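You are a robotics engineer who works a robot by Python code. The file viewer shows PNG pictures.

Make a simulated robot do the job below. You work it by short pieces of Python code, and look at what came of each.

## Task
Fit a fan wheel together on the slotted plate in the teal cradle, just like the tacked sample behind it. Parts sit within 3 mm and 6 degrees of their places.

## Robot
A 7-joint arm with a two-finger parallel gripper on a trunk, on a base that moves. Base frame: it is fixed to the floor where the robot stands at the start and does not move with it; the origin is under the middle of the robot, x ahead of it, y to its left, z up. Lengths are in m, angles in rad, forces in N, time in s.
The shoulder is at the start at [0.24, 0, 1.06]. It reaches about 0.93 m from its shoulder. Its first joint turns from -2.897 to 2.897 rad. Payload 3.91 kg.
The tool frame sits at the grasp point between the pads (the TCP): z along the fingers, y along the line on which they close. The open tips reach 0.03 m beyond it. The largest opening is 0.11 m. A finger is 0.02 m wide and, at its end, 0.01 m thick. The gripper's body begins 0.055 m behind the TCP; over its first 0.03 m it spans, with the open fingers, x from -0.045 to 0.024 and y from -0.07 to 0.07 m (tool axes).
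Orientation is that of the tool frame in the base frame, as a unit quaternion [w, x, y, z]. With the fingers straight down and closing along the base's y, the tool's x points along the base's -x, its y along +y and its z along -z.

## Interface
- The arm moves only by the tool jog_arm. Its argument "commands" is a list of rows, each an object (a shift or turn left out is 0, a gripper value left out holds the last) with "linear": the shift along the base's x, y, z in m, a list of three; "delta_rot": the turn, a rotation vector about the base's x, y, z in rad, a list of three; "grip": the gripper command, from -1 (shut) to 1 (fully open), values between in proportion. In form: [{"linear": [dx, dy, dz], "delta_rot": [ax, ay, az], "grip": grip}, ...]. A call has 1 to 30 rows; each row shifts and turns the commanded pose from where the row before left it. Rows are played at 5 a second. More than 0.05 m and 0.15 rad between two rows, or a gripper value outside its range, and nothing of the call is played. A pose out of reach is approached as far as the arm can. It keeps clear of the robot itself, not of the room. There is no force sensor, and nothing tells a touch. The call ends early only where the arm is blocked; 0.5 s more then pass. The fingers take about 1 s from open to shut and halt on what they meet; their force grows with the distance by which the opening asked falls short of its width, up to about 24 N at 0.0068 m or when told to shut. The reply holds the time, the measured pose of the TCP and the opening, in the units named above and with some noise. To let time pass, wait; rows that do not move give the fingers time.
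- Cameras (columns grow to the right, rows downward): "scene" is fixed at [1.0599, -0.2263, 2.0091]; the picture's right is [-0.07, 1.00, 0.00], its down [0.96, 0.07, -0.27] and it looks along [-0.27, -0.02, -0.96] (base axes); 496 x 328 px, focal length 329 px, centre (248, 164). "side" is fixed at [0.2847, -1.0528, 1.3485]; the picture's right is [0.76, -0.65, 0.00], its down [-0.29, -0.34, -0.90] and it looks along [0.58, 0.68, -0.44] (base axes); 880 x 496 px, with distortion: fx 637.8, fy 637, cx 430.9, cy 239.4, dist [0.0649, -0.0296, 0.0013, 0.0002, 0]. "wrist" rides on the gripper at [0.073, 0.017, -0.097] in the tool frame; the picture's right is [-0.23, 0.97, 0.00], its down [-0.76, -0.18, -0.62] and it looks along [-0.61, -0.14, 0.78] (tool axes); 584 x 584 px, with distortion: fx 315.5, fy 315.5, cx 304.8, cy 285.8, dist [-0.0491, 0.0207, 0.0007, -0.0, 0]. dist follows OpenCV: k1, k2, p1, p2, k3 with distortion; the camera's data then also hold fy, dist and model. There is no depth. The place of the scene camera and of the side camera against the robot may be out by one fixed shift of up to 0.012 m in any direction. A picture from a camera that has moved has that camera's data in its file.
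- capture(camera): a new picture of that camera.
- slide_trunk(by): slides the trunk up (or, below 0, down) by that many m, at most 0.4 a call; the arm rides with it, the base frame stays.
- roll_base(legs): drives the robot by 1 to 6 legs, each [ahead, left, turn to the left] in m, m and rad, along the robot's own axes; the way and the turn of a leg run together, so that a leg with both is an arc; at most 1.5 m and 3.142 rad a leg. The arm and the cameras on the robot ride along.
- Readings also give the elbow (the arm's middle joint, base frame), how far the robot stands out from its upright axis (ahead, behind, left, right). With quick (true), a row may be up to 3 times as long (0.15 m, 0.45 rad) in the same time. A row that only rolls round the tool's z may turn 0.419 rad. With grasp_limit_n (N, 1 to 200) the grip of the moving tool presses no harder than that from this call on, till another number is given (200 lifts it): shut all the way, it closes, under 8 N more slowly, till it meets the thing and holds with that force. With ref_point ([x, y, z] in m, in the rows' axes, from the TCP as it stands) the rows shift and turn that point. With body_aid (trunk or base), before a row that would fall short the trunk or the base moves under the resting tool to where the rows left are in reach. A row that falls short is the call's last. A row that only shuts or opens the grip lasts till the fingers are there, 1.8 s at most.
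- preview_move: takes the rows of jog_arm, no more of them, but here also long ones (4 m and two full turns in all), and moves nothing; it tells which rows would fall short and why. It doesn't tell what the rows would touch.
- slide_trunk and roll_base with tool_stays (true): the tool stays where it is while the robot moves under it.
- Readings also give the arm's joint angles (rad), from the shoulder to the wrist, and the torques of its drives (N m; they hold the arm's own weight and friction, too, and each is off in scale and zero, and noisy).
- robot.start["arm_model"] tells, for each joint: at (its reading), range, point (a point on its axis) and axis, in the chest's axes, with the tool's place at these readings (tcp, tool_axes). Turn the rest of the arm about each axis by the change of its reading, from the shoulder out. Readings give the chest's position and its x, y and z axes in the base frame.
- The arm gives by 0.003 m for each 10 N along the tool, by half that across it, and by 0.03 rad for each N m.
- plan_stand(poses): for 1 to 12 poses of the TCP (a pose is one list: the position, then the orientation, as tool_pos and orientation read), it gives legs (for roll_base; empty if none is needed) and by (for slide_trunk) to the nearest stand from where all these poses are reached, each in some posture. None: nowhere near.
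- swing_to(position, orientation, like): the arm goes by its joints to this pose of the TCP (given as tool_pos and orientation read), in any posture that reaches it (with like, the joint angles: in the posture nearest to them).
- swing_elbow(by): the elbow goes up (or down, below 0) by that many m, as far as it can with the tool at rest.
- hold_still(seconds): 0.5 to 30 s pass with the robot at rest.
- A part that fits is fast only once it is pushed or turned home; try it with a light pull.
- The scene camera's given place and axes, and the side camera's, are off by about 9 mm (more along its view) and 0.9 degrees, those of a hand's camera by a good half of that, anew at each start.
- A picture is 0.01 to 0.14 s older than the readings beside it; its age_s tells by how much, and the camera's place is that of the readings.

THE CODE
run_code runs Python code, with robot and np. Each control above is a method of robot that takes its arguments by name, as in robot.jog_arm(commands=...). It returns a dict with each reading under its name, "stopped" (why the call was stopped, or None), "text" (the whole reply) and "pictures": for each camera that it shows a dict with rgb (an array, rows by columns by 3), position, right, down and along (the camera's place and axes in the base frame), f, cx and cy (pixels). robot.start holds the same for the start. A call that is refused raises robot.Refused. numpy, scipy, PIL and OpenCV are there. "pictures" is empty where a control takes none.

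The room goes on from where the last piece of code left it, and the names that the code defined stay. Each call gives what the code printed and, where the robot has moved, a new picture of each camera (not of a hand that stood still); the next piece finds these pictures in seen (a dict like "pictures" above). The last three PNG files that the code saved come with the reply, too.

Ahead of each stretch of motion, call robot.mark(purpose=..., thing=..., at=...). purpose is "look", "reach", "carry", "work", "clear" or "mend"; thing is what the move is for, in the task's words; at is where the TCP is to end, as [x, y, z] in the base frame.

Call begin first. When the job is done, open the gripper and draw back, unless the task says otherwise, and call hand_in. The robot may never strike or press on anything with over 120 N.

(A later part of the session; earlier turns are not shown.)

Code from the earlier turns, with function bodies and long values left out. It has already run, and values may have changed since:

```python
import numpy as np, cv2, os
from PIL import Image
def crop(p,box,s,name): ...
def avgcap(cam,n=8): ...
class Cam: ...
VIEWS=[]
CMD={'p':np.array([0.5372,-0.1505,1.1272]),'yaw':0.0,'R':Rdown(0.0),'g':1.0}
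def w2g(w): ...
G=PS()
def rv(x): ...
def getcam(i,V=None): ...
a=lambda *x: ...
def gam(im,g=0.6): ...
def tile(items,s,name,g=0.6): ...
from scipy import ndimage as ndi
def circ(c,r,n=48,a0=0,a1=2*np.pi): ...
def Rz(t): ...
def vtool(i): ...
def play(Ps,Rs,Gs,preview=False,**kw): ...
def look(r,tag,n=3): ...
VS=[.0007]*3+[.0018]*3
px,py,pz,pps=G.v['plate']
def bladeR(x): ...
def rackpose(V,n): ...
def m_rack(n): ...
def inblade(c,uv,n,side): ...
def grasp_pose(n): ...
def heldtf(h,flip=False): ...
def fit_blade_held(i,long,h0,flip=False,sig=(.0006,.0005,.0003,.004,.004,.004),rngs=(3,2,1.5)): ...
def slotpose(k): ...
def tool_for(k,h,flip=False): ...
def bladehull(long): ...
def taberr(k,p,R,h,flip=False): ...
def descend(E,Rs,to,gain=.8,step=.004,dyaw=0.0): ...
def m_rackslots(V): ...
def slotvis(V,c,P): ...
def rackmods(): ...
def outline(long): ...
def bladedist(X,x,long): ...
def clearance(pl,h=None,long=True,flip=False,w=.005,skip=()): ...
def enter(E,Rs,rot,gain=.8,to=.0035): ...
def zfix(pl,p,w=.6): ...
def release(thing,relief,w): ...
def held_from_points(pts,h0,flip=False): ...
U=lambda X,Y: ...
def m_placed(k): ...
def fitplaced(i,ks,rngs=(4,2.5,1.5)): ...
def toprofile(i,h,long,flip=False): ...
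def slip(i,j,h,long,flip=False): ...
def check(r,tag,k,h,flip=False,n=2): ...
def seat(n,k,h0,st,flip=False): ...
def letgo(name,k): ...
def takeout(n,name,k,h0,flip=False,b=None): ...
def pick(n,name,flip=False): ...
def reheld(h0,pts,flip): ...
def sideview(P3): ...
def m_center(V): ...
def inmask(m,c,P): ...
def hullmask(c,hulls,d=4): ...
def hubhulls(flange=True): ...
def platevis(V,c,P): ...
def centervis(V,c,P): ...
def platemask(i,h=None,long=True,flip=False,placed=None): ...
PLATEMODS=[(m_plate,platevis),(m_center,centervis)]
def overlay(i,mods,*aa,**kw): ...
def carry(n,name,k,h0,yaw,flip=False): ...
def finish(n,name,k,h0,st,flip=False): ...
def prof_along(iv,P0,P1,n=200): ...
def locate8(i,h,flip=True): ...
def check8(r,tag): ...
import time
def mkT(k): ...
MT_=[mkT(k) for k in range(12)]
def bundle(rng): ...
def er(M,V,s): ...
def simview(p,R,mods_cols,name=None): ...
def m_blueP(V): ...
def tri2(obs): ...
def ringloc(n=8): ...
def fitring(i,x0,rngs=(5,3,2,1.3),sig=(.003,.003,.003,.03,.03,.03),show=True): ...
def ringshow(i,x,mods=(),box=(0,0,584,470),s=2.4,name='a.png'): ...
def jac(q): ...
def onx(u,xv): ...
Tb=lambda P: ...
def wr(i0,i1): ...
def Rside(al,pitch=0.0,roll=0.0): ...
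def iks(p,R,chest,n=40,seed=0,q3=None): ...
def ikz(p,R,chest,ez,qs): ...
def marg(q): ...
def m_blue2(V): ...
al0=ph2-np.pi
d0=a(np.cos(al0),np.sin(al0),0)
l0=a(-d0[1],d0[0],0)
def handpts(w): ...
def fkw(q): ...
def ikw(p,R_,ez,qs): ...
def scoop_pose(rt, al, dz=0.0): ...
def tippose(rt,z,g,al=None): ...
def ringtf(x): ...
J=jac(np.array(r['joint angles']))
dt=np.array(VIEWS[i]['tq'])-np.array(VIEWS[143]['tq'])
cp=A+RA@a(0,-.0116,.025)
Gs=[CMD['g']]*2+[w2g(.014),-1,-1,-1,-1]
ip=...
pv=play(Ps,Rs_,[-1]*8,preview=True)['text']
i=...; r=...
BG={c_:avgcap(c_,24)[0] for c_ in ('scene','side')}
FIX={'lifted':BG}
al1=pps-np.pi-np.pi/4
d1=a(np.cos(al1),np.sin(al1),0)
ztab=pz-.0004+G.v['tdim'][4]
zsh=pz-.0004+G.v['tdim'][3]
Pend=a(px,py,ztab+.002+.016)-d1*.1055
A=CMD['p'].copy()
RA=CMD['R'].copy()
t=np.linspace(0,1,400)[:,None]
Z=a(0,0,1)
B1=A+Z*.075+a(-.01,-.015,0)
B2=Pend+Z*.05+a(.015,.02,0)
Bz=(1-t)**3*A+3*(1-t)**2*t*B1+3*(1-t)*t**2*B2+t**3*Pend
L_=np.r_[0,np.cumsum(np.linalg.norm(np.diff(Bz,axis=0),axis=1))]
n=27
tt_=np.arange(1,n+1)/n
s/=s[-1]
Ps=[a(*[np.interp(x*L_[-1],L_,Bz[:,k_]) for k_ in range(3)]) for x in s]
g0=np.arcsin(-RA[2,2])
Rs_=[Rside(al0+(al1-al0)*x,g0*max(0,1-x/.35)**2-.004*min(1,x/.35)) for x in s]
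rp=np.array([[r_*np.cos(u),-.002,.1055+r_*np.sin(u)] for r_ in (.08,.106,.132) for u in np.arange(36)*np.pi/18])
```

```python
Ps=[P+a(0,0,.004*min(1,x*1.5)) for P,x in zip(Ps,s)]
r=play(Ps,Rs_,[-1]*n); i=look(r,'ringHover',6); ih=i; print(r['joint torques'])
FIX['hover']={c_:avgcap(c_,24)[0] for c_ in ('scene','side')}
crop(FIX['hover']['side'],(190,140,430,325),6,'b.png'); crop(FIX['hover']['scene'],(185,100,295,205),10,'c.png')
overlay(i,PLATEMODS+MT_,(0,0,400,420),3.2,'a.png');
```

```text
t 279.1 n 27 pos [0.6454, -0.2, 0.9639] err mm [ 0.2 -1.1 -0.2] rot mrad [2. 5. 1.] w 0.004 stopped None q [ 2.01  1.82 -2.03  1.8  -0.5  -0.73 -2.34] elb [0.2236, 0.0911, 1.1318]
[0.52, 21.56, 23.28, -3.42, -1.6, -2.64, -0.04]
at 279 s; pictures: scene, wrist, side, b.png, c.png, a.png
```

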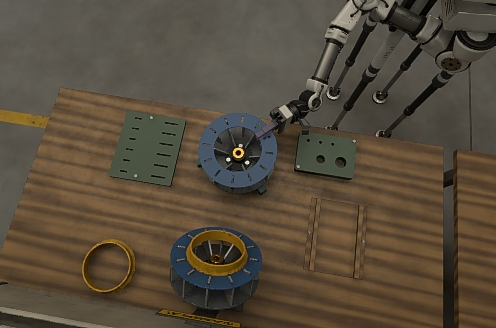

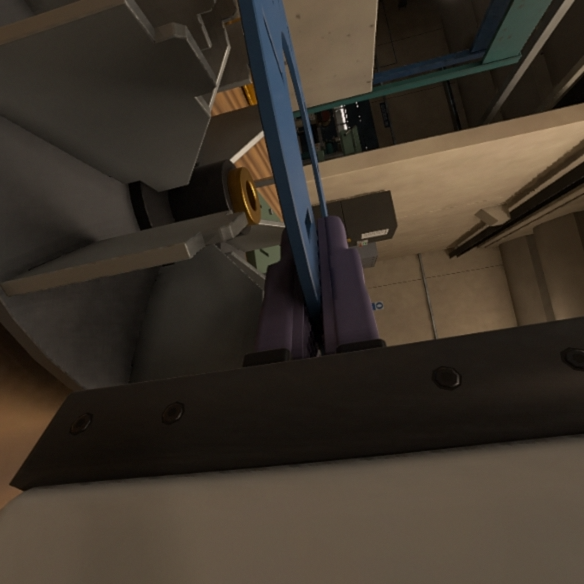

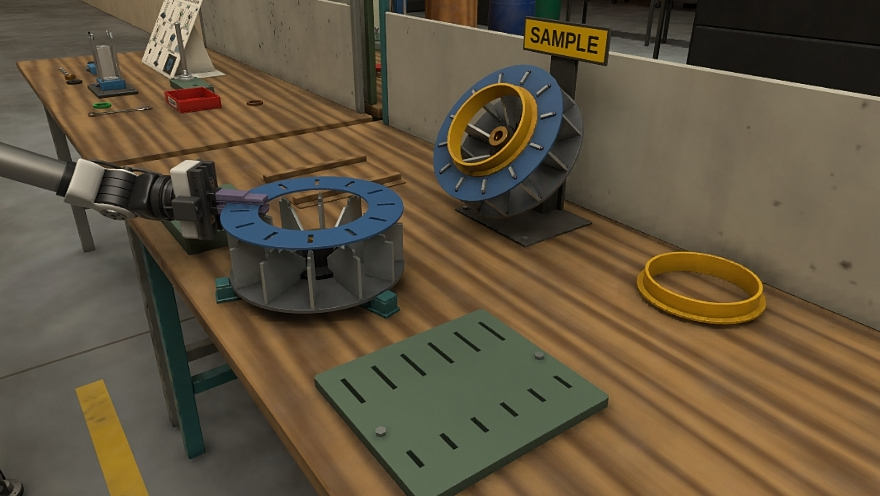

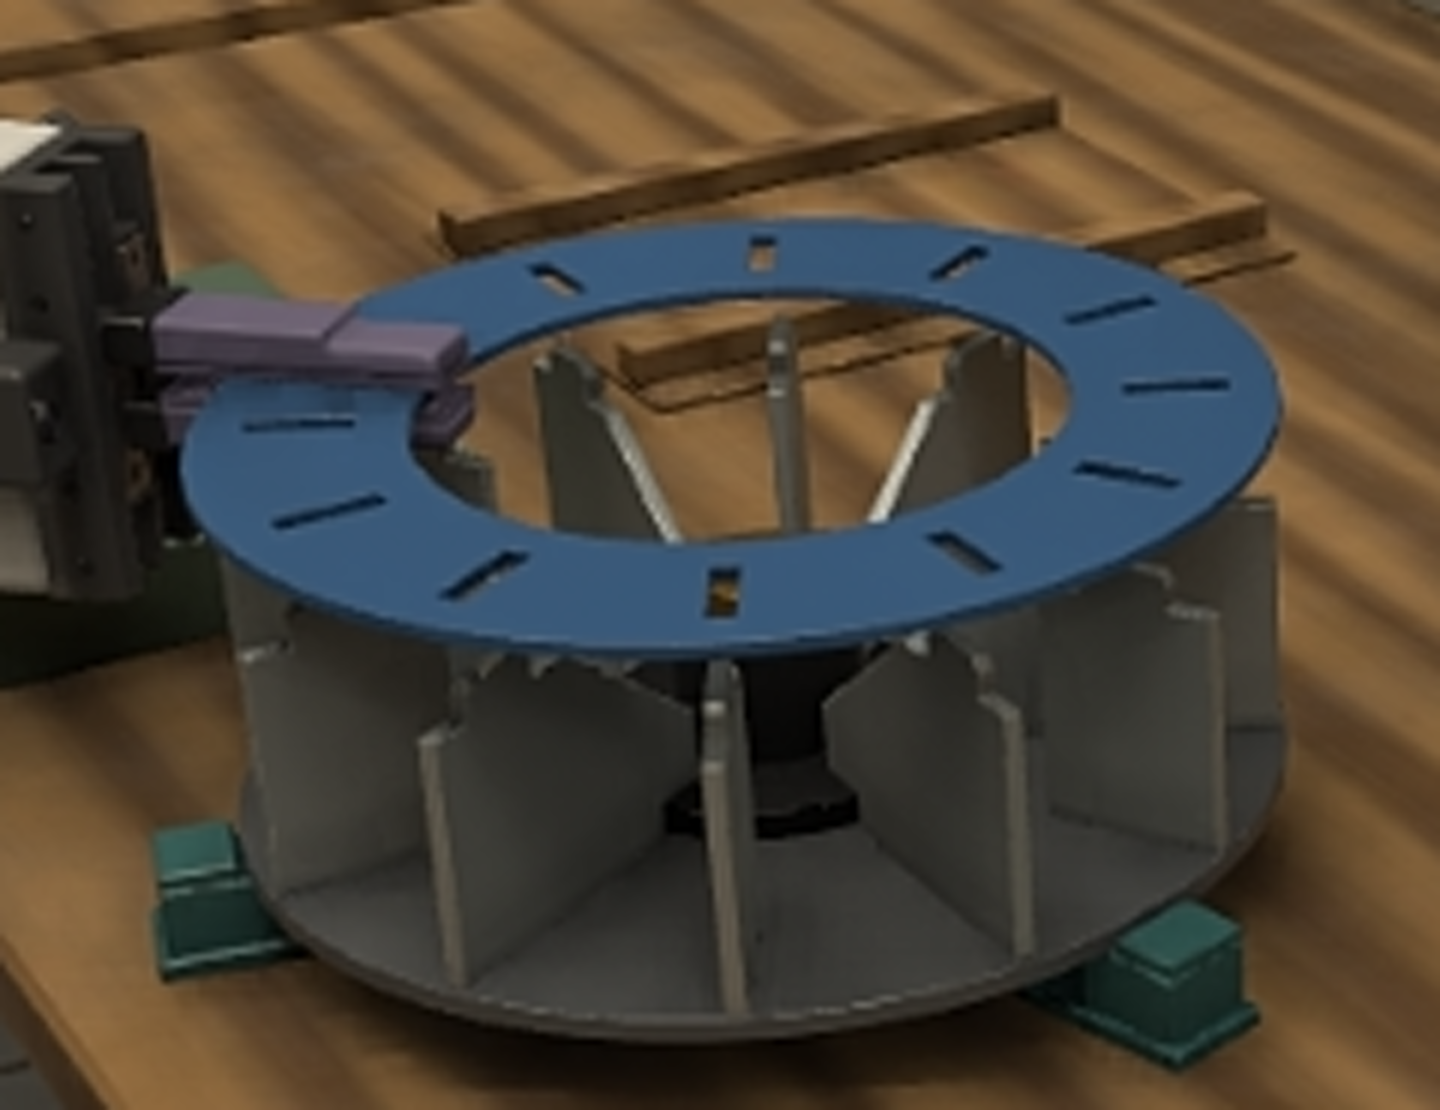

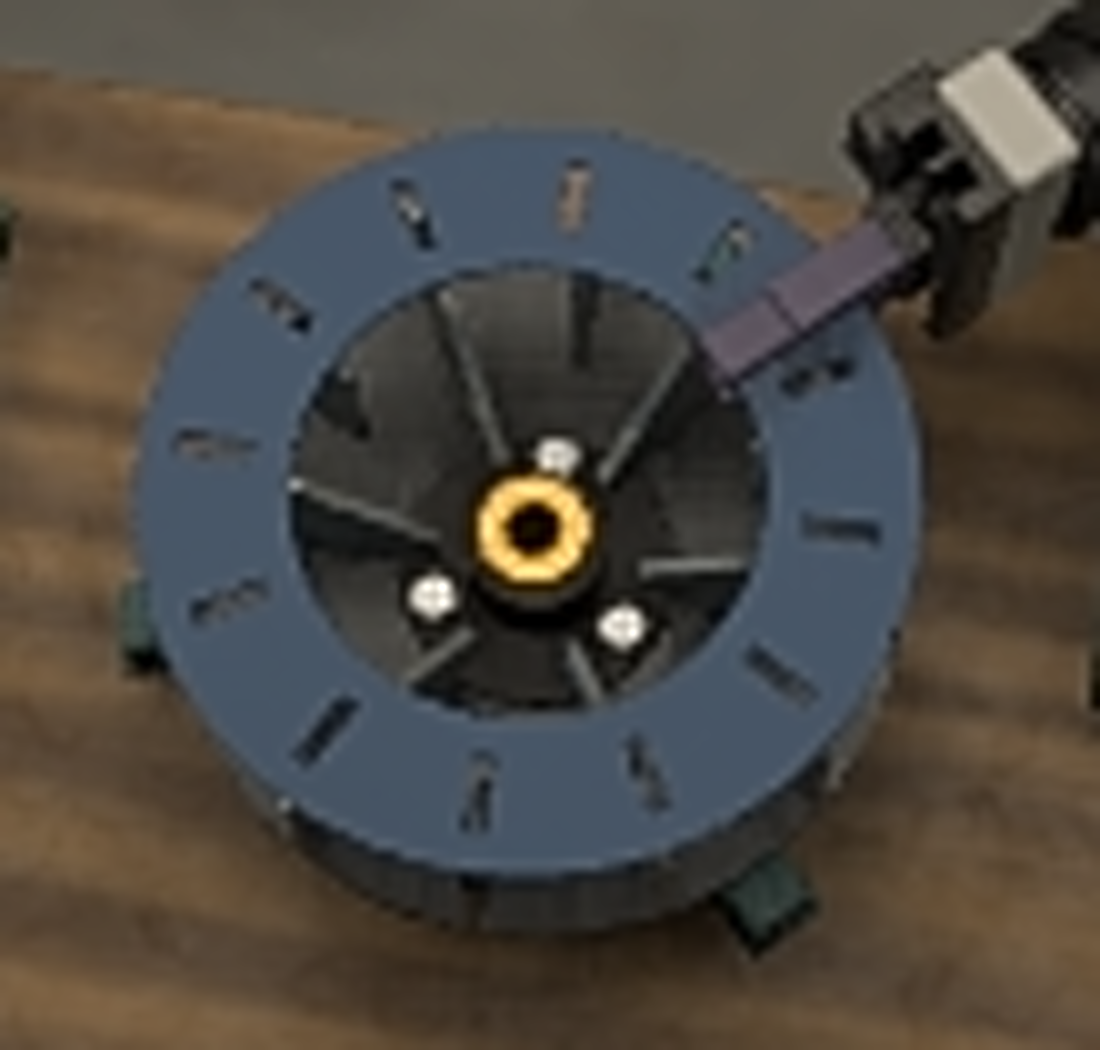

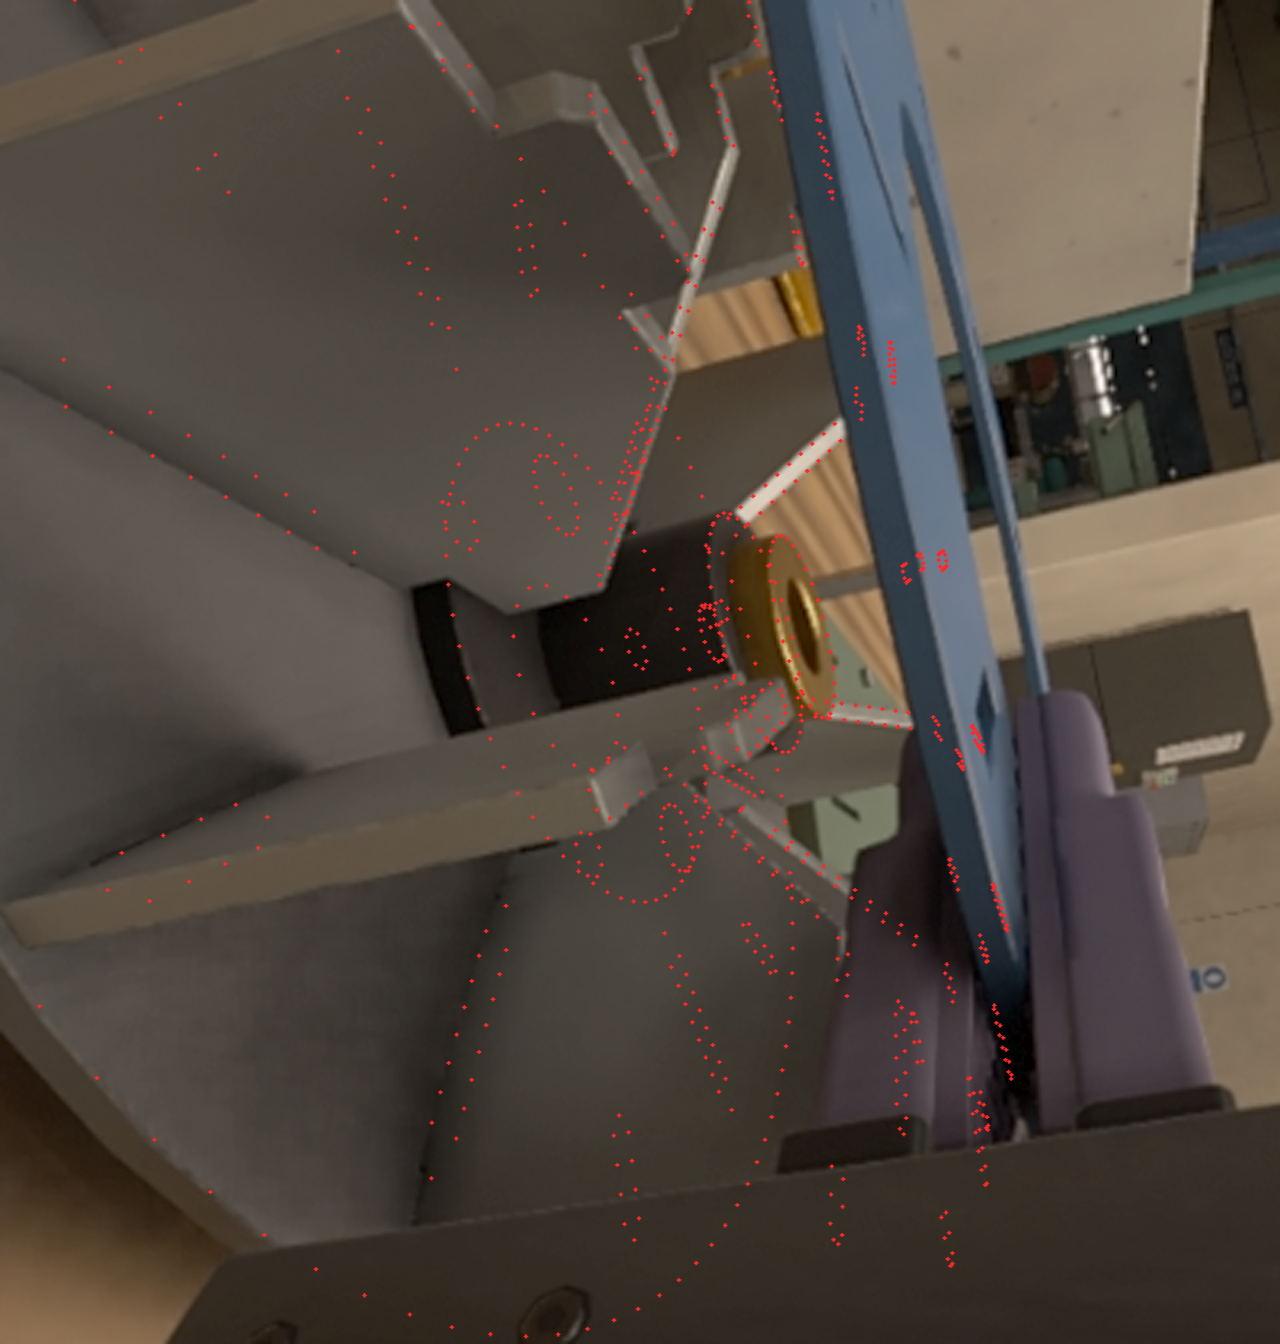

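```python
import scipy.sparse as sp, scipy.sparse.linalg as spl
from matplotlib.path import Path as MPath
```

```text
Traceback (most recent call last):
  File "code138", line 2, in <module>
    from matplotlib.path import Path as MPath
ModuleNotFoundError: No module named 'matplotlib'
at 279 s; pictures: none, as the robot has not moved
```

```python
import scipy.sparse as sp, scipy.sparse.linalg as spl
print(G.v['hub2'],G.v['cdim'],G.v['bush2'],G.v['bushdim'],G.v['pindim'],G.v['qz'],G.v['q0'],G.v['scene'],G.v['side'])
crop(BG['side'],(205,175,425,325),6.5,'a.png'); crop(BG['scene'],(190,108,290,203),11,'b.png')
```

```text
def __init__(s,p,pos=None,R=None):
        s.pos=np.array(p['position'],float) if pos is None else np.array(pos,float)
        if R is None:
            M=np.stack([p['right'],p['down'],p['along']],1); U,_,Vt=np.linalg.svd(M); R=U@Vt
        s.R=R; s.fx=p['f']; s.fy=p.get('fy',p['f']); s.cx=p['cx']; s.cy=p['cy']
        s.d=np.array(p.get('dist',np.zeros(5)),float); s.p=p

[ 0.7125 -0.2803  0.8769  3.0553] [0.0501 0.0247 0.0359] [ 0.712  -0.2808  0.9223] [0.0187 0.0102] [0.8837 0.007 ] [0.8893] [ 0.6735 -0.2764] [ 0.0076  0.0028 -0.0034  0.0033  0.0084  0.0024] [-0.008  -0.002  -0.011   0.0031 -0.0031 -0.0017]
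at 279 s; pictures: a.png, b.png
```

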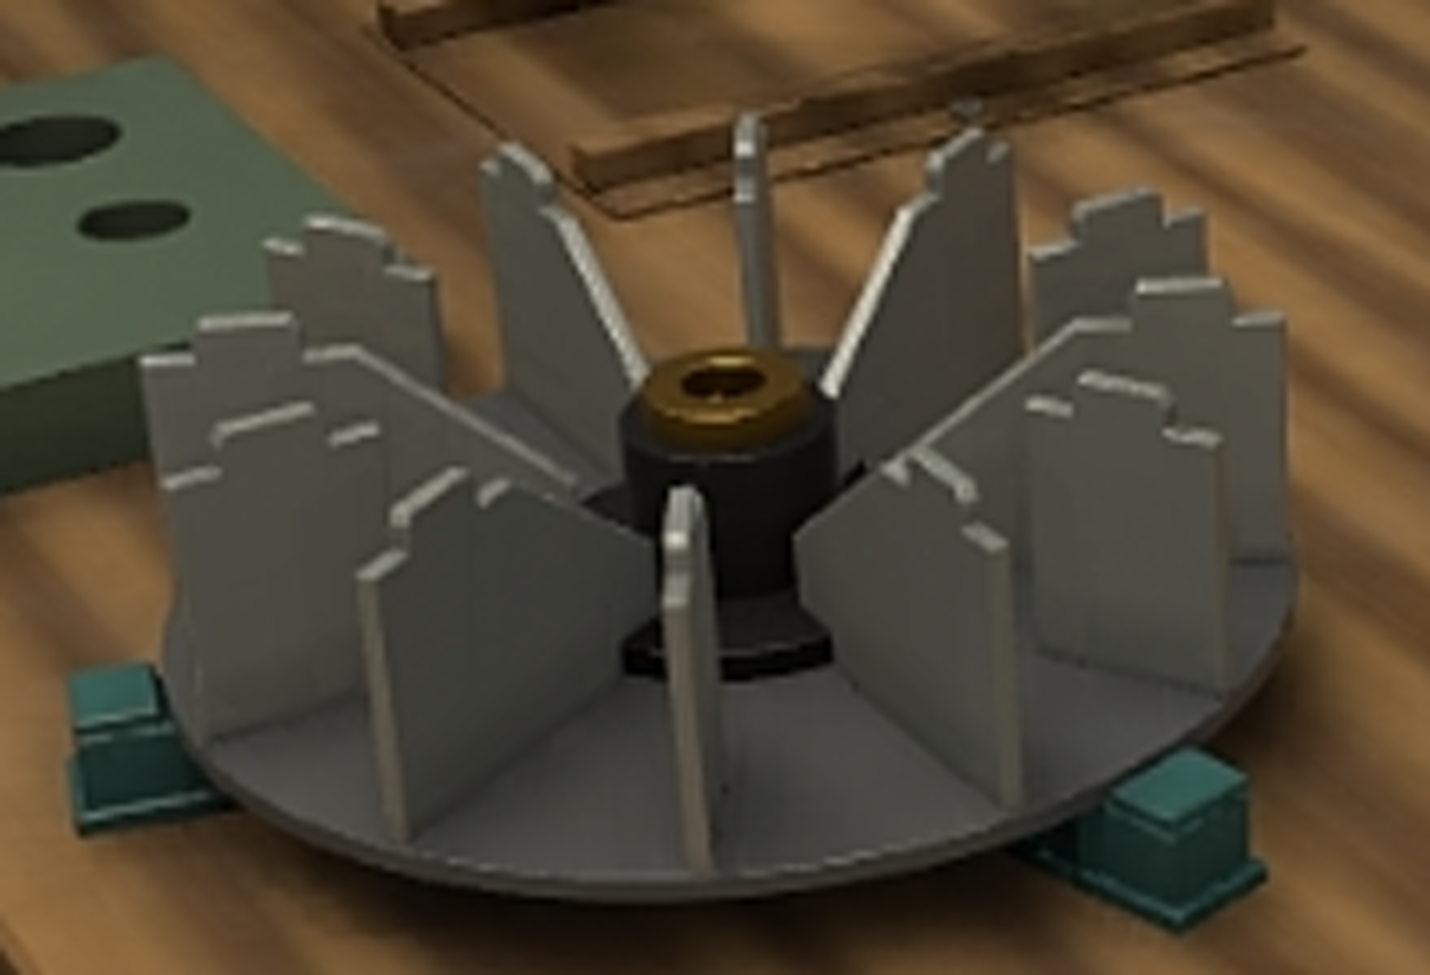

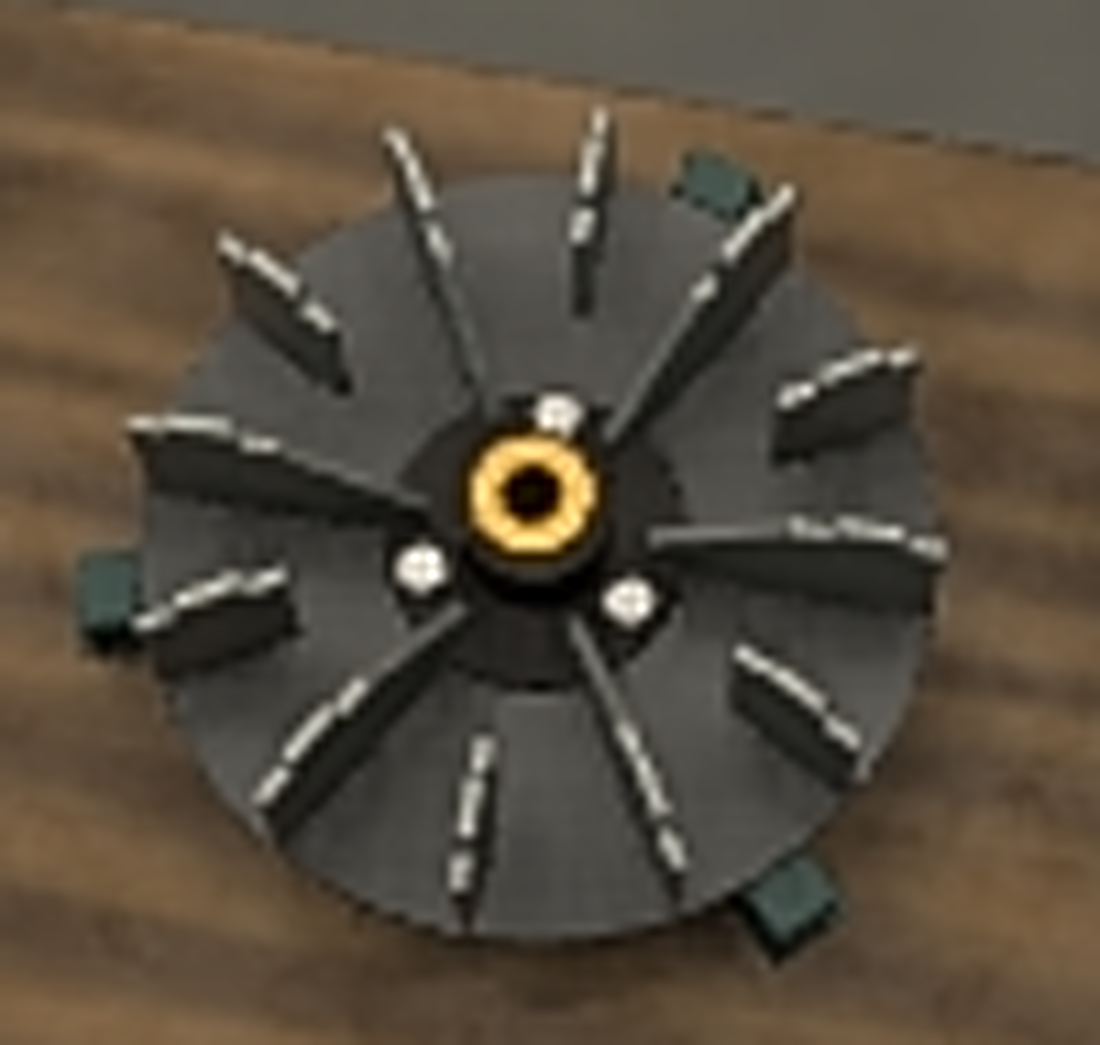

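```python
class RV:
    def __init__(s,cam,box,SS=4):
        s.cam=cam; s.box=box; s.SS=SS; x0,y0,x1,y1=box; s.H,s.W=y1-y0,x1-x0; rg=np.random.default_rng(1)
        X,Y=np.meshgrid(np.arange(s.W*SS),np.arange(s.H*SS)); X=(X+rg.random(X.shape))/SS-.5+x0; Y=(Y+rg.random(Y.shape))/SS-.5+y0
        c=Cam(cam.p,np.zeros(3),np.eye(3)); d=c.ray(np.stack([X,Y],-1)); s.c0=c; s.x=(d[...,0]/d[...,2]).astype(np.float32); s.y=(d[...,1]/d[...,2]).astype(np.float32)
    def sl(s,Pc):
        if (Pc[:,2]<.015).all(): return None
        if (Pc[:,2]<.015).any(): return (slice(0,s.H*s.SS),slice(0,s.W*s.SS))
        Q=Pc/Pc[:,2:]; Q[:,:2]=np.clip(Q[:,:2],-1.25,1.25); uv=s.c0.proj(Q)-s.box[:2]; m=2 if s.cam.fx>330 or not s.cam.d.any() else 7
        lo=np.maximum(np.floor(uv.min(0)-m),0).astype(int); hi=np.minimum(np.ceil(uv.max(0)+m),[s.W,s.H]).astype(int)
        if (hi<=lo).any(): return None
        return (slice(lo[1]*s.SS,hi[1]*s.SS),slice(lo[0]*s.SS,hi[0]*s.SS))
    def render(s,pos,R,prims):
        ID=np.zeros(s.x.shape,np.int16); Z=np.full(s.x.shape,9.,np.float32); f32=np.float32
        for pr in prims:
            fid=pr[1]; O=R.T@(pr[2]-pos); E=R.T@pr[3]
            if pr[0]=='f':
                n=E[:,2]
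                if O@n>=0: continue
                poly=pr[4]; sl=s.sl(O+poly@E[:,:2].T)
                if sl is None: continue
                x,y=s.x[sl],s.y[sl]; E=E.astype(f32); t=f32(O@n)/(x*E[0,2]+y*E[1,2]+E[2,2])
                u=t*(x*E[0,0]+y*E[1,0]+E[2,0])-f32(O@E[:,0]); v=t*(x*E[0,1]+y*E[1,1]+E[2,1])-f32(O@E[:,1])
                lo,hi=poly.min(0),poly.max(0); m=(t>0)&(t<Z[sl])&(u>=lo[0])&(u<=hi[0])&(v>=lo[1])&(v<=hi[1])
                if pr[5] is not None:
                    uu,vv=u[m],v[m]
                    if pr[5]=='poly':
                        ins=np.zeros(len(uu),bool)
                        for (xa_,ya_),(xb_,yb_) in zip(poly,np.roll(poly,-1,0)):
                            if ya_!=yb_: ins^=((ya_>vv)!=(yb_>vv))&(uu<xa_+(vv-ya_)*((xb_-xa_)/(yb_-ya_)))
                    else: ins=pr[5](uu,vv)
                    m[m]=ins
            else:
                rad,z0,z1,sg=pr[4:8]; cs=np.array([[rad*1.05*np.cos(q),rad*1.05*np.sin(q),z] for q in np.arange(12)*np.pi/6 for z in(z0,z1)]); sl=s.sl(O+cs@E.T)
                if sl is None: continue
                x,y=s.x[sl].astype(float),s.y[sl].astype(float); o=-E.T@O; dx,dy,dz=[x*E[0,j]+y*E[1,j]+E[2,j] for j in range(3)]
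                aa=dx*dx+dy*dy; b=dx*o[0]+dy*o[1]; dsc=b*b-aa*(o[0]**2+o[1]**2-rad*rad); t=(-b-sg*np.sqrt(np.maximum(dsc,0)))/aa; z=o[2]+t*dz
                m=(dsc>0)&(t>0)&(z>=z0)&(z<=z1)&(t<Z[sl])
            Z[sl][m]=t[m]; ID[sl][m]=fid
        return ID
def rectf(fid,A,B,ax,h0,h1):
    e1=B-A; L=np.linalg.norm(e1); e1=e1/L
    return ('f',fid,A,np.stack([e1,ax,np.cross(e1,ax)],1),np.array([[0,h0],[L,h0],[L,h1],[0,h1]]),None)
def discf(fid,O,Rr,Ro,Ri=0,fn=None):
    return ('f',fid,O,Rr,np.array([[Ro*1.036*np.cos(q),Ro*1.036*np.sin(q)] for q in np.arange(12)*np.pi/6+np.pi/12]),fn or (lambda u,v:(u*u+v*v<Ro*Ro)&(u*u+v*v>Ri*Ri)))
SH=dict(t=.00245,hs=.0641,ht=.0731,cw=.002,ch=.003,hw=.024,tw=.012,nu=.070,nz=.0283)
def bladeprims(k,T,S=SH):
    x=slotpose(k); R_=bladeR(x)@Rz(T[2]); O=x[:3]+bladeR(x)@a(T[0],T[1],0); hw,tw,hs,ht=S['hw'],S['tw'],S['hs'],S['ht']
    pf=[(-hw,0),(-hw,hs),(-tw,hs),(-tw,ht-S['ch']),(-tw+S['cw'],ht),(tw-S['cw'],ht),(tw,ht-S['ch']),(tw,hs),(hw,hs)]+([(S['nu'],S['nz']),(S['nu'],.0105),(.054,.0105),(.054,0)] if k%2 else [(hw,0)])
    pf=np.array(pf); ex,ey,ez=R_.T; L=[]; b=20+k*16
    L.append(('f',b,O-ey*S['t'],np.stack([ex,ez,-ey],1),pf,'poly')); L.append(('f',b+1,O+ey*S['t'],np.stack([-ex,ez,ey],1),pf*[-1,1],'poly'))
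    for j in range(len(pf)-1): L.append(rectf(b+2+j,O+ex*pf[j,0]+ez*pf[j,1],O+ex*pf[j+1,0]+ez*pf[j+1,1],ey,-S['t'],S['t']))
    return L
def wheelprims(T=None,S=SH):
    I=np.eye(3); c=a(px,py,pz-.0004); h=a(*G.v['hub2'][:3]); bu=G.v['bush2']
    L=[discf(1,c,I,.1318),('c',2,c,I,.1318,-.006,0,1),discf(3,h,I,.05),('c',4,h,I,.05,-.008,0,1),discf(5,h+[0,0,.036],I,.0248),('c',6,h,I,.0248,0,.036,1),discf(7,bu,I,.0187),('c',8,bu,I,.0187,-.0095,0,1)]
    for j in range(3): q=a(*G.v['q%d'%j],G.v['qz'][0]); L+=[discf(9,q,I,.007),('c',10,q,I,.007,-.013,0,1)]
    for k in range(12): L+=bladeprims(k,G.v['T%d'%k] if T is None else T[k],S)
    return L
RD=dict(Ro=.132,Ri=.080,s0=.0931,s1=.1191,w=.0069,t=.004)
def ringprims(O,Rr,D=RD):
    def fn(u,v):
        r2=u*u+v*v; an=np.round(np.arctan2(v,u)/(np.pi/6))*(np.pi/6); cs,sn=np.cos(an),np.sin(an); al=u*cs+v*sn; ac=v*cs-u*sn
        return (r2<D['Ro']**2)&(r2>D['Ri']**2)&~((al>D['s0'])&(al<D['s1'])&(np.abs(ac)<D['w']/2))
    L=[discf(11,O,Rr,D['Ro'],fn=fn),('c',12,O,Rr,D['Ro'],-D['t'],0,1),('c',13,O,Rr,D['Ri'],-D['t'],0,-1)]
    for k in range(12):
        u=Rr@a(np.cos(k*np.pi/6),np.sin(k*np.pi/6),0); v=np.cross(Rr[:,2],u); w=D['w']/2; C=[O+u*D['s0']-v*w,O+u*D['s0']+v*w,O+u*D['s1']+v*w,O+u*D['s1']-v*w]
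        for j in range(4): L.append(rectf(220+k*4+j,C[j],C[(j+1)%4],Rr[:,2],-D['t'],0))
    return L
def psf(im,P): g=cv2.GaussianBlur(im,(0,0),P[0]); return g+P[1]*(g-cv2.GaussianBlur(g,(0,0),P[2]))
def rfit(v,im,scene,x0,steps,valid=None,P=(.6,.5,1.2),cell=10,use=None,its=3,prior=None,show=None,verbose=False,band=3):
    """scene(x)->(pos,R,prims). Returns x, information matrix, gradient info."""
    x0_,y0_,x1_,y1_=v.box; I=im[y0_:y1_,x0_:x1_].astype(np.float32); H,W_,SS=v.H,v.W,v.SS; x=np.array(x0,float); gh,gw=H//cell+2,W_//cell+2; w=None
    YY,XX=np.mgrid[:H,:W_]
    for it in range(its+1):
        ID=v.render(*scene(x)); B=ID.reshape(H,SS,W_,SS); ctr=B[:,SS//2,:,SS//2]
        e=np.zeros(ID.shape,bool); U=np.ones(300,bool) if use is None else np.isin(np.arange(300),use)
        e[:,1:]|=(ID[:,1:]!=ID[:,:-1])&(U[ID[:,1:]]|U[ID[:,:-1]]); e[1:]|=(ID[1:]!=ID[:-1])&(U[ID[1:]]|U[ID[:-1]])
        m=cv2.dilate(e.reshape(H,SS,W_,SS).any((1,3)).astype(np.uint8),cv2.getStructuringElement(cv2.MORPH_ELLIPSE,(2*band+1,2*band+1)))>0
        m[:3]=m[-3:]=False; m[:,:3]=m[:,-3:]=False
        if valid is not None: m&=valid[y0_:y1_,x0_:x1_]
        idx=-np.ones((H,W_),int); N=m.sum(); idx[m]=np.arange(N); rows=[];cols=[];vals=[]; NF=300
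        def bil(yy,xx):
            gy,gx=yy//cell,xx//cell; fy,fx=(yy%cell)/cell,(xx%cell)/cell
            return [(gy*gw+gx,(1-fy)*(1-fx)),(gy*gw+gx+1,(1-fy)*fx),((gy+1)*gw+gx,fy*(1-fx)),((gy+1)*gw+gx+1,fy*fx)]
        for f,sl in enumerate(ndi.find_objects(ID+1)):
            if sl is None: continue
            ya,yb=max(sl[0].start//SS-5,0),min(sl[0].stop//SS+6,H); xa_,xb_=max(sl[1].start//SS-5,0),min(sl[1].stop//SS+6,W_)
            cov=psf((B[ya:yb,:,xa_:xb_,:]==f).mean((1,3)).astype(np.float32),P); k_=(np.abs(cov)>.003)&m[ya:yb,xa_:xb_]; yy,xx=YY[ya:yb,xa_:xb_][k_],XX[ya:yb,xa_:xb_][k_]; cv_=cov[k_]; ii=idx[yy,xx]
            rows.append(ii); cols.append(np.full(len(ii),NF*gh*gw+f)); vals.append(cv_)
            for g,ww in bil(yy,xx): rows.append(ii); cols.append(f*gh*gw+g); vals.append(cv_*ww)
        cols=np.concatenate(cols); uc,inv=np.unique(cols,return_inverse=True); A_=sp.csr_matrix((np.concatenate(vals),(np.concatenate(rows),inv)),shape=(N,len(uc)))
        lam=np.where(uc>=NF*gh*gw,.002,.06); y=I[m].astype(float); mu=y.mean(0); y=y-mu; w=np.ones(N)
        for irls in range(3):
            Aw=A_.multiply(w[:,None]).tocsr(); lu=spl.splu((A_.T@Aw+sp.diags(lam)).tocsc()); c=lu.solve(Aw.T@y); res=y-A_@c; rn=np.linalg.norm(res,axis=1)/1.7; sg=max(1.5,2.5*np.median(rn))
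            if irls<2: w=1/(1+(ndi.maximum_filter(np.where(m,rn[idx],0),1)[m]/(2*sg))**2)
        cost=np.log1p((rn/3)**2).mean()
        if it==its: break
        C=np.zeros((NF*gh*gw+NF,3)); C[uc]=c
        def col(f,yy,xx): return C[NF*gh*gw+f]+sum(C[f*gh*gw+g]*ww[:,None] for g,ww in bil(yy,xx))
        D=[]
        for j in range(len(x)):
            d=np.zeros(len(x)); d[j]=steps[j]; Ia,Ib=v.render(*scene(x+d)),v.render(*scene(x-d)); yy,xx=np.nonzero(Ia!=Ib); fa,fb=Ia[yy,xx].astype(int),Ib[yy,xx].astype(int); yy,xx=yy//SS,xx//SS
            dc=col(fa,yy,xx)-col(fb,yy,xx); dI=np.stack([np.bincount(yy*W_+xx,dc[:,k_],H*W_) for k_ in range(3)],-1).reshape(H,W_,3).astype(np.float32)/(SS*SS*2*steps[j])
            D.append(psf(dI,P)[m].astype(float))
        Dp=[d-A_@lu.solve(Aw.T@d) for d in D]; Dm=np.array([d.ravel() for d in Dp]); W3=np.repeat(w,3)
        s2=(W3*res.ravel()**2).mean()*12; Hm=(Dm*W3)@Dm.T/s2; g=(Dm*W3)@res.ravel()/s2
        Hp=np.diag(1/np.array(prior)**2) if prior is not None else 0*Hm
        dx=np.linalg.solve(Hm+Hp,g-Hp@(x-x0)); x=x+dx*1.15
        if verbose: print('  cost %.4f'%cost,(x*1e3).round(2))
    if show:
        M_=np.zeros((H,W_,3)); M_[m]=A_@c+mu; Rs_=np.zeros((H,W_,3))+40; Rs_[m]=128+res*5; sc=show[1]
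        out=[gam(np.clip(I,0,255).astype(np.uint8),.6),gam(np.clip(M_,0,255).astype(np.uint8),.6),np.clip(Rs_,0,255).astype(np.uint8)]
        Image.fromarray(cv2.resize(np.concatenate(out,show[2] if len(show)>2 else 1),None,fx=sc,fy=sc,interpolation=cv2.INTER_NEAREST)).save(show[0])
    return x,(Hm if its else None),cost
WC=a(px,py,ztab)
def camx(c,x):  # camera after moving the world by x about the wheel's top centre
    Rm=rv(x[3:6]); return WC+Rm.T@(c.pos-WC-x[:3]),Rm.T@c.R
VS_=dict(side=RV(getcam('side'),(205,165,425,325),4),scene=RV(getcam('scene'),(188,104,290,203),6))
WP=wheelprims(); t0=time.time(); CX={}; PS={}
for cn in ('side','scene'):
    c=getcam(cn); sc_=lambda x:camx(c,x)+(WP,); k_=1 if cn=='side' else 2; bl=list(range(20,220))
    x,Hm,cost=rfit(VS_[cn],BG[cn]['f32'],sc_,np.zeros(6),np.array([.0004]*3+[.004]*3)*k_,use=bl,its=4,prior=[.002]*3+[.004]*3,verbose=True,cell=10 if cn=='side' else 8)
    best=min((rfit(VS_[cn],BG[cn]['f32'],sc_,x,None,use=bl,its=0,P=(s_,am,1.2))[2],s_,am) for s_ in (.3,.45,.6,.75) for am in (0,.4,.8,1.3)); print(cn,best,time.time()-t0)
    PS[cn]=(best[1],best[2],1.2); CX[cn]=x
```

```text
cost 0.7720 [ 0.02  0.14  0.2  -1.36  0.46 -0.28]
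  cost 0.7245 [ 0.06  0.2   0.22 -1.6   0.39 -0.25]
  cost 0.7245 [ 0.06  0.22  0.23 -1.73  0.34 -0.26]
  cost 0.7249 [ 0.06  0.2   0.24 -1.76  0.3  -0.29]
side (np.float64(0.6868907864269003), 0.45, 0.4) 25.54408550262451
  cost 1.4290 [ 0.01 -0.21 -0.54  1.35 -0.7  -0.21]
  cost 1.4191 [ 0.   -0.17 -0.58  0.39 -0.81 -0.14]
  cost 1.4193 [-0.05 -0.18 -0.74  0.13 -1.04 -0.09]
  cost 1.4201 [-0.05 -0.17 -0.69 -0.01 -1.19 -0.03]
scene (np.float64(1.1963300759239566), 0.3, 0.4) 40.67516255378723
at 279 s; pictures: none, as the robot has not moved
```

```python
t0=time.time(); HC={}
for cn in ('side','scene'):
    c=getcam(cn); sc_=lambda x:camx(c,x)+(WP,); k_=1 if cn=='side' else 2
    x,Hm,cost=rfit(VS_[cn],BG[cn]['f32'],sc_,np.zeros(6),np.array([.0004]*3+[.004]*3)*k_,use=bl,its=4,prior=[.001]*3+[.002]*3,P=PS[cn],cell=10 if cn=='side' else 8,show=(cn[:2]+'.png',3,0) if cn=='side' else ('sc.png',5,1))
    CX[cn]=x; HC[cn]=Hm+np.diag(1/np.array([.001]*3+[.002]*3)**2); print(cn,(x*1e3).round(2),(np.sqrt(np.diag(np.linalg.inv(HC[cn])))*1e3).round(2),cost)
print(time.time()-t0)
```

```text
side [ 0.08  0.25  0.2  -1.55  0.63 -0.15] [0.02 0.04 0.02 0.19 0.19 0.15] 0.685572620128284
scene [-0.01 -0.13 -0.52  0.71  0.38  0.21] [0.06 0.03 0.17 0.81 0.82 0.27] 1.0317881183598652
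19.863239526748657
at 279 s; pictures: si.png, sc.png
```

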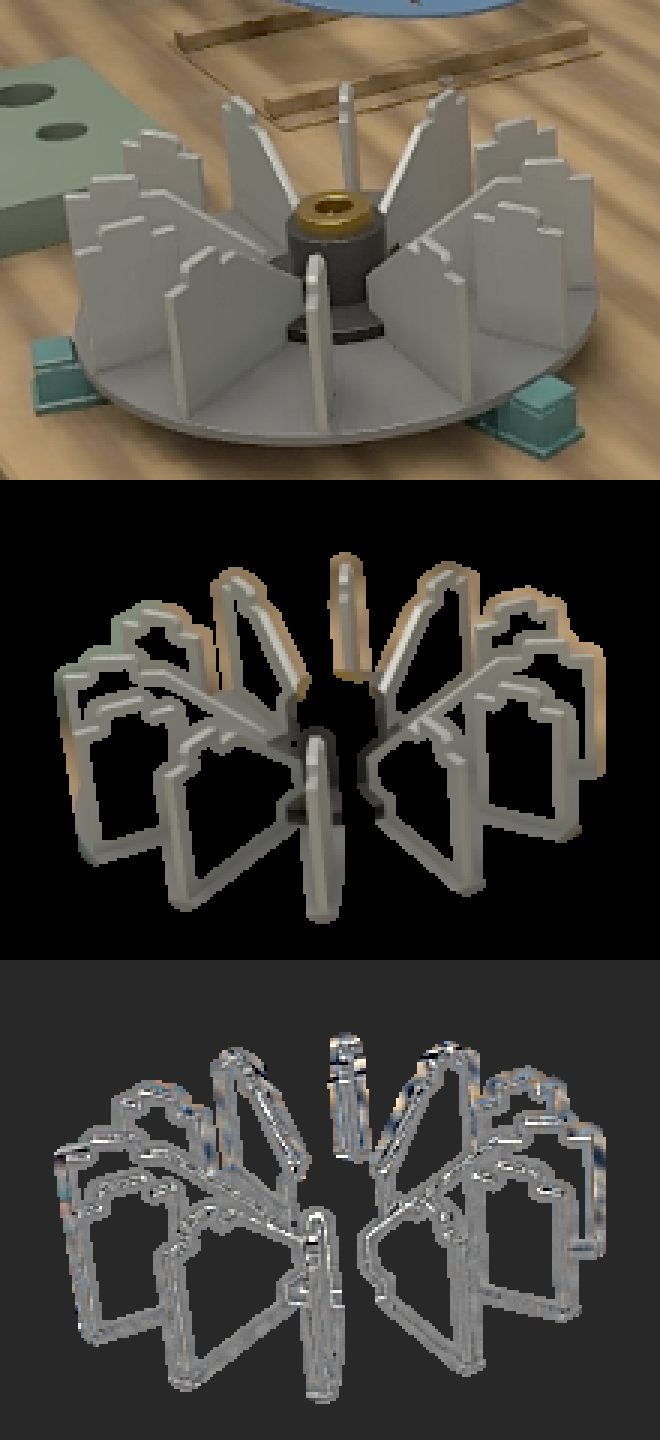

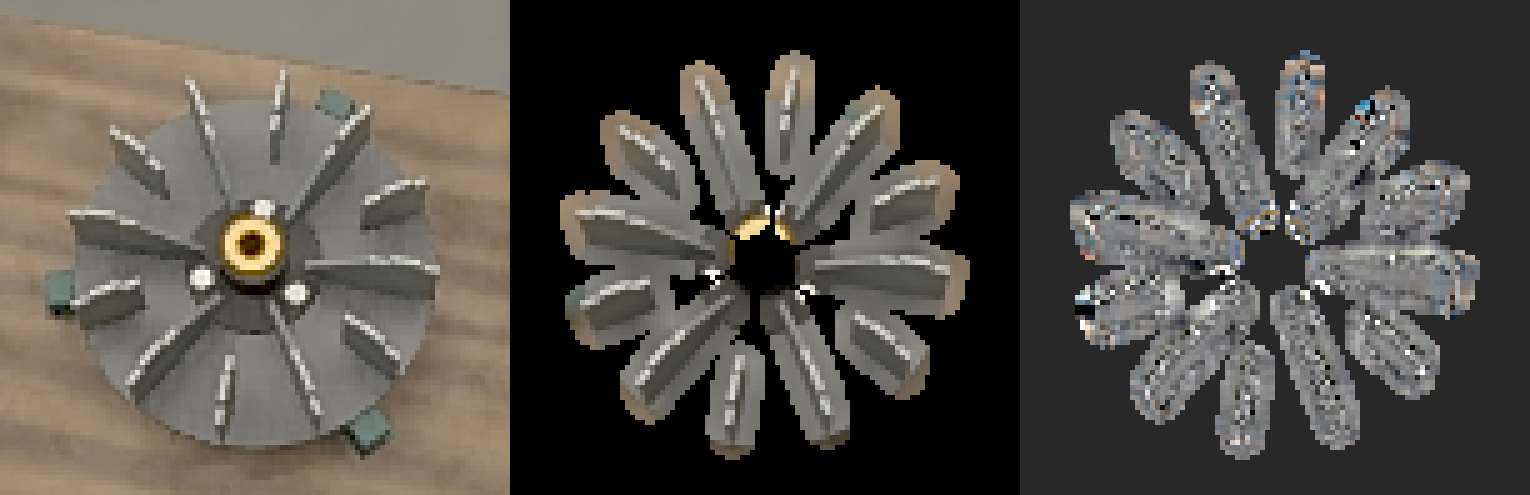

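```python
def ringpose(x): return a(px,py,ztab+.004)+x[:3],rv(x[3:6])@Rz(pps)   # x[2] = gap between tab tops and the ring's underside
def fingermask(c,p,R,shape,d=2):
    m=np.zeros(shape[:2],np.uint8)
    for pts in ([[sx*.0105,y,z] for sx in(-1,1) for y in(-.018,.018) for z in(.03,-.056)],[[x,y,z] for x in(-.045,.024) for y in(-.07,.07) for z in(-.055,-.12)]):
        cv2.fillConvexPoly(m,cv2.convexHull(c.proj(np.array(pts)@R.T+p).round().astype(np.int32)),1)
    return cv2.dilate(m,np.ones((2*d+1,2*d+1),np.uint8))==0
RIDS=[11,12,13]+list(range(220,268))
def fixfit(F,i,x0,its=3,show=False,Dd=None):
    p,R=vtool(i); out={}
    for cn in ('side','scene'):
        c=getcam(cn); pos,Rc=camx(c,CX[cn]); k_=1 if cn=='side' else 2
        sc_=lambda x:(pos,Rc,WP+ringprims(*ringpose(x),Dd or RD))
        x,Hm,cost=rfit(VS_[cn],F[cn]['f32'],sc_,x0,np.array([.0004]*3+[.004]*3)*k_,valid=fingermask(c,p,R,F[cn]['f32'].shape),use=RIDS,its=its,prior=[.003]*3+[.01]*3,P=PS[cn],cell=10 if cn=='side' else 8,show=((cn[:2]+'.png',3,0) if cn=='side' else ('sc.png',5,1)) if show else None)
        out[cn]=(x,Hm); print(cn,(x*1e3).round(2),(np.sqrt(np.diag(np.linalg.inv(Hm)))*1e3).round(2),round(cost,3))
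    # each camera's own tie to the wheel adds to its error
    Hs={cn:np.linalg.inv(np.linalg.inv(out[cn][1])+np.linalg.inv(HC[cn])) for cn in out}; Ht=sum(Hs.values()); x=np.linalg.solve(Ht,sum(Hs[cn]@out[cn][0] for cn in out))
    print('both',(x*1e3).round(2),(np.sqrt(np.diag(np.linalg.inv(Ht)))*1e3).round(2)); return x,Ht
G.add('v%d'%ih,np.zeros(6),VS); p,R=vtool(ih); x0=np.r_[p+R@a(0,.0015,.1055)-a(px,py,ztab+.004),0,0,0]; print(x0*1e3)
t0=time.time(); xf,Hf=fixfit(FIX['hover'],ih,x0,its=5,show=True); print(time.time()-t0)
```

```text
[ 1.3782 -0.4136 19.6503  0.      0.      0.    ]
side [ 0.04 -0.25 18.56  3.67 -0.13 23.42] [0.05 0.07 0.04 0.25 0.27 0.49] 0.885
scene [-0.64 -1.56 19.46  2.87  7.39 26.18] [0.09 0.06 0.21 1.96 1.88 0.83] 0.711
both [-0.53 -1.17 19.05  3.32  0.55 24.17] [0.04 0.04 0.03 0.3  0.31 0.42]
28.613651037216187
at 279 s; pictures: si.png, sc.png
```

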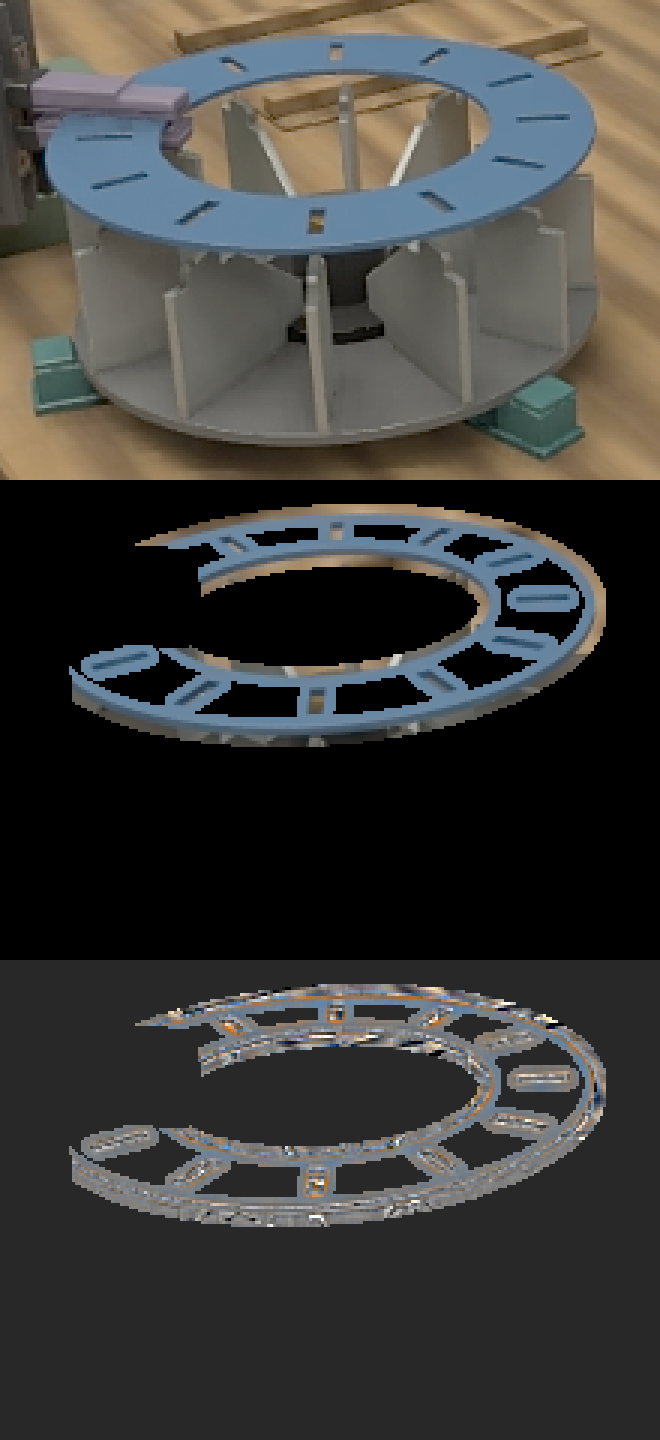

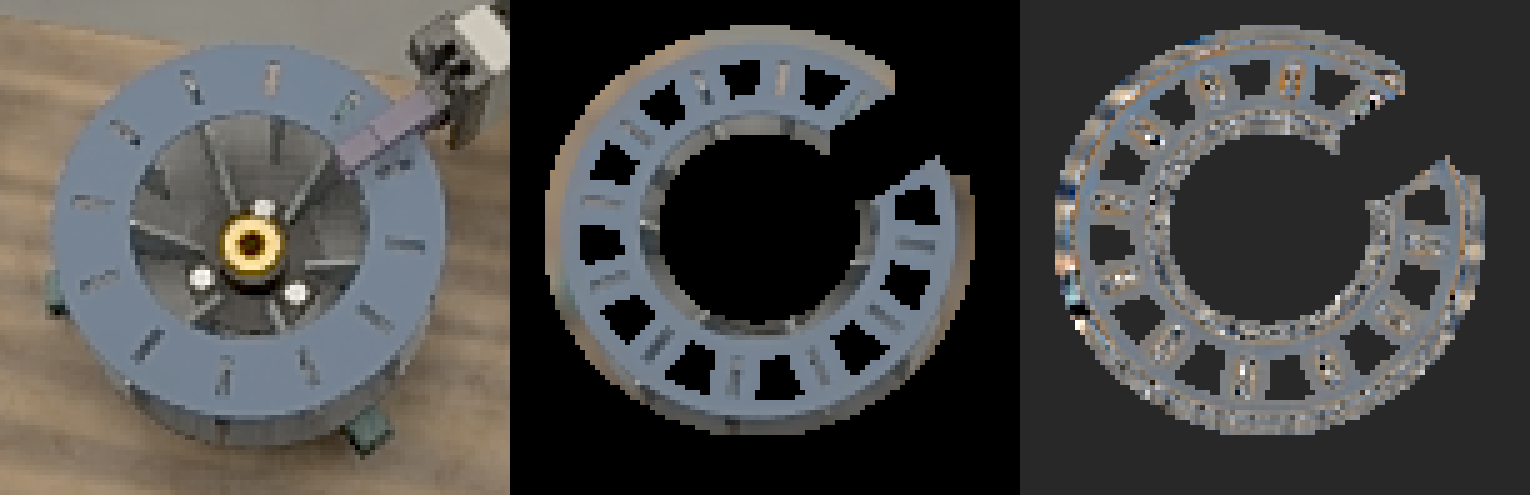

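```python
def Yc(im): y=im@a(.299,.587,.114); return np.repeat(y[...,None],3,-1).astype(np.float32)
def Cc(im): y=im@a(.299,.587,.114); return (im-y[...,None]+100).astype(np.float32)
p,R=vtool(ih); PC={}
for cn in ('side','scene'):
    c=getcam(cn); pos,Rc=camx(c,CX[cn]); k_=1 if cn=='side' else 2; sc_=lambda x:(pos,Rc,WP+ringprims(*ringpose(x))); x0=a(-.0007,-.00157,.0192,.0035,0,.024); va=fingermask(c,p,R,BG[cn]['f32'].shape); cl=10 if cn=='side' else 8
    for nm,fn,grid in (('Y',Yc,[(s_,am,1.2) for s_ in (.3,.4,.5) for am in (.3,.6,1.)]),('C',Cc,[(s_,am,1.2) for s_ in (.5,.65,.8,1.) for am in (0,.4)])):
        im=fn(FIX['hover'][cn]['f32']); best=min((rfit(VS_[cn],im,sc_,x0,None,valid=va,use=RIDS,its=0,P=P_,cell=cl)[2],P_) for P_ in grid); PC[cn,nm]=best[1]
        x,Hm,cost=rfit(VS_[cn],im,sc_,x0,np.array([.0004]*3+[.004]*3)*k_,valid=va,use=RIDS,its=3,prior=[.003]*3+[.01]*3,P=best[1],cell=cl)
        print(cn,nm,best[1],(x*1e3).round(2),(np.sqrt(np.diag(np.linalg.inv(Hm)))*1e3).round(2),round(cost,3))
```

```text
side Y (0.4, 0.6, 1.2) [-0.74 -1.45 19.2   3.49  0.69 25.  ] [0.03 0.04 0.02 0.17 0.18 0.31] 0.624
side C (1.0, 0, 1.2) [-0.63 -1.31 19.15  3.28  2.39 26.94] [0.04 0.06 0.03 0.18 0.21 0.32] 0.045
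scene Y (0.3, 1.0, 1.2) [-0.66 -1.56 19.48  1.03  6.59 26.73] [0.07 0.04 0.16 1.43 1.26 0.54] 0.547
scene C (1.0, 0, 1.2) [-0.05 -1.35 21.09  3.08 -4.1  25.11] [0.18 0.09 0.48 3.32 3.07 1.38] 0.045
at 279 s; pictures: none, as the robot has not moved
```

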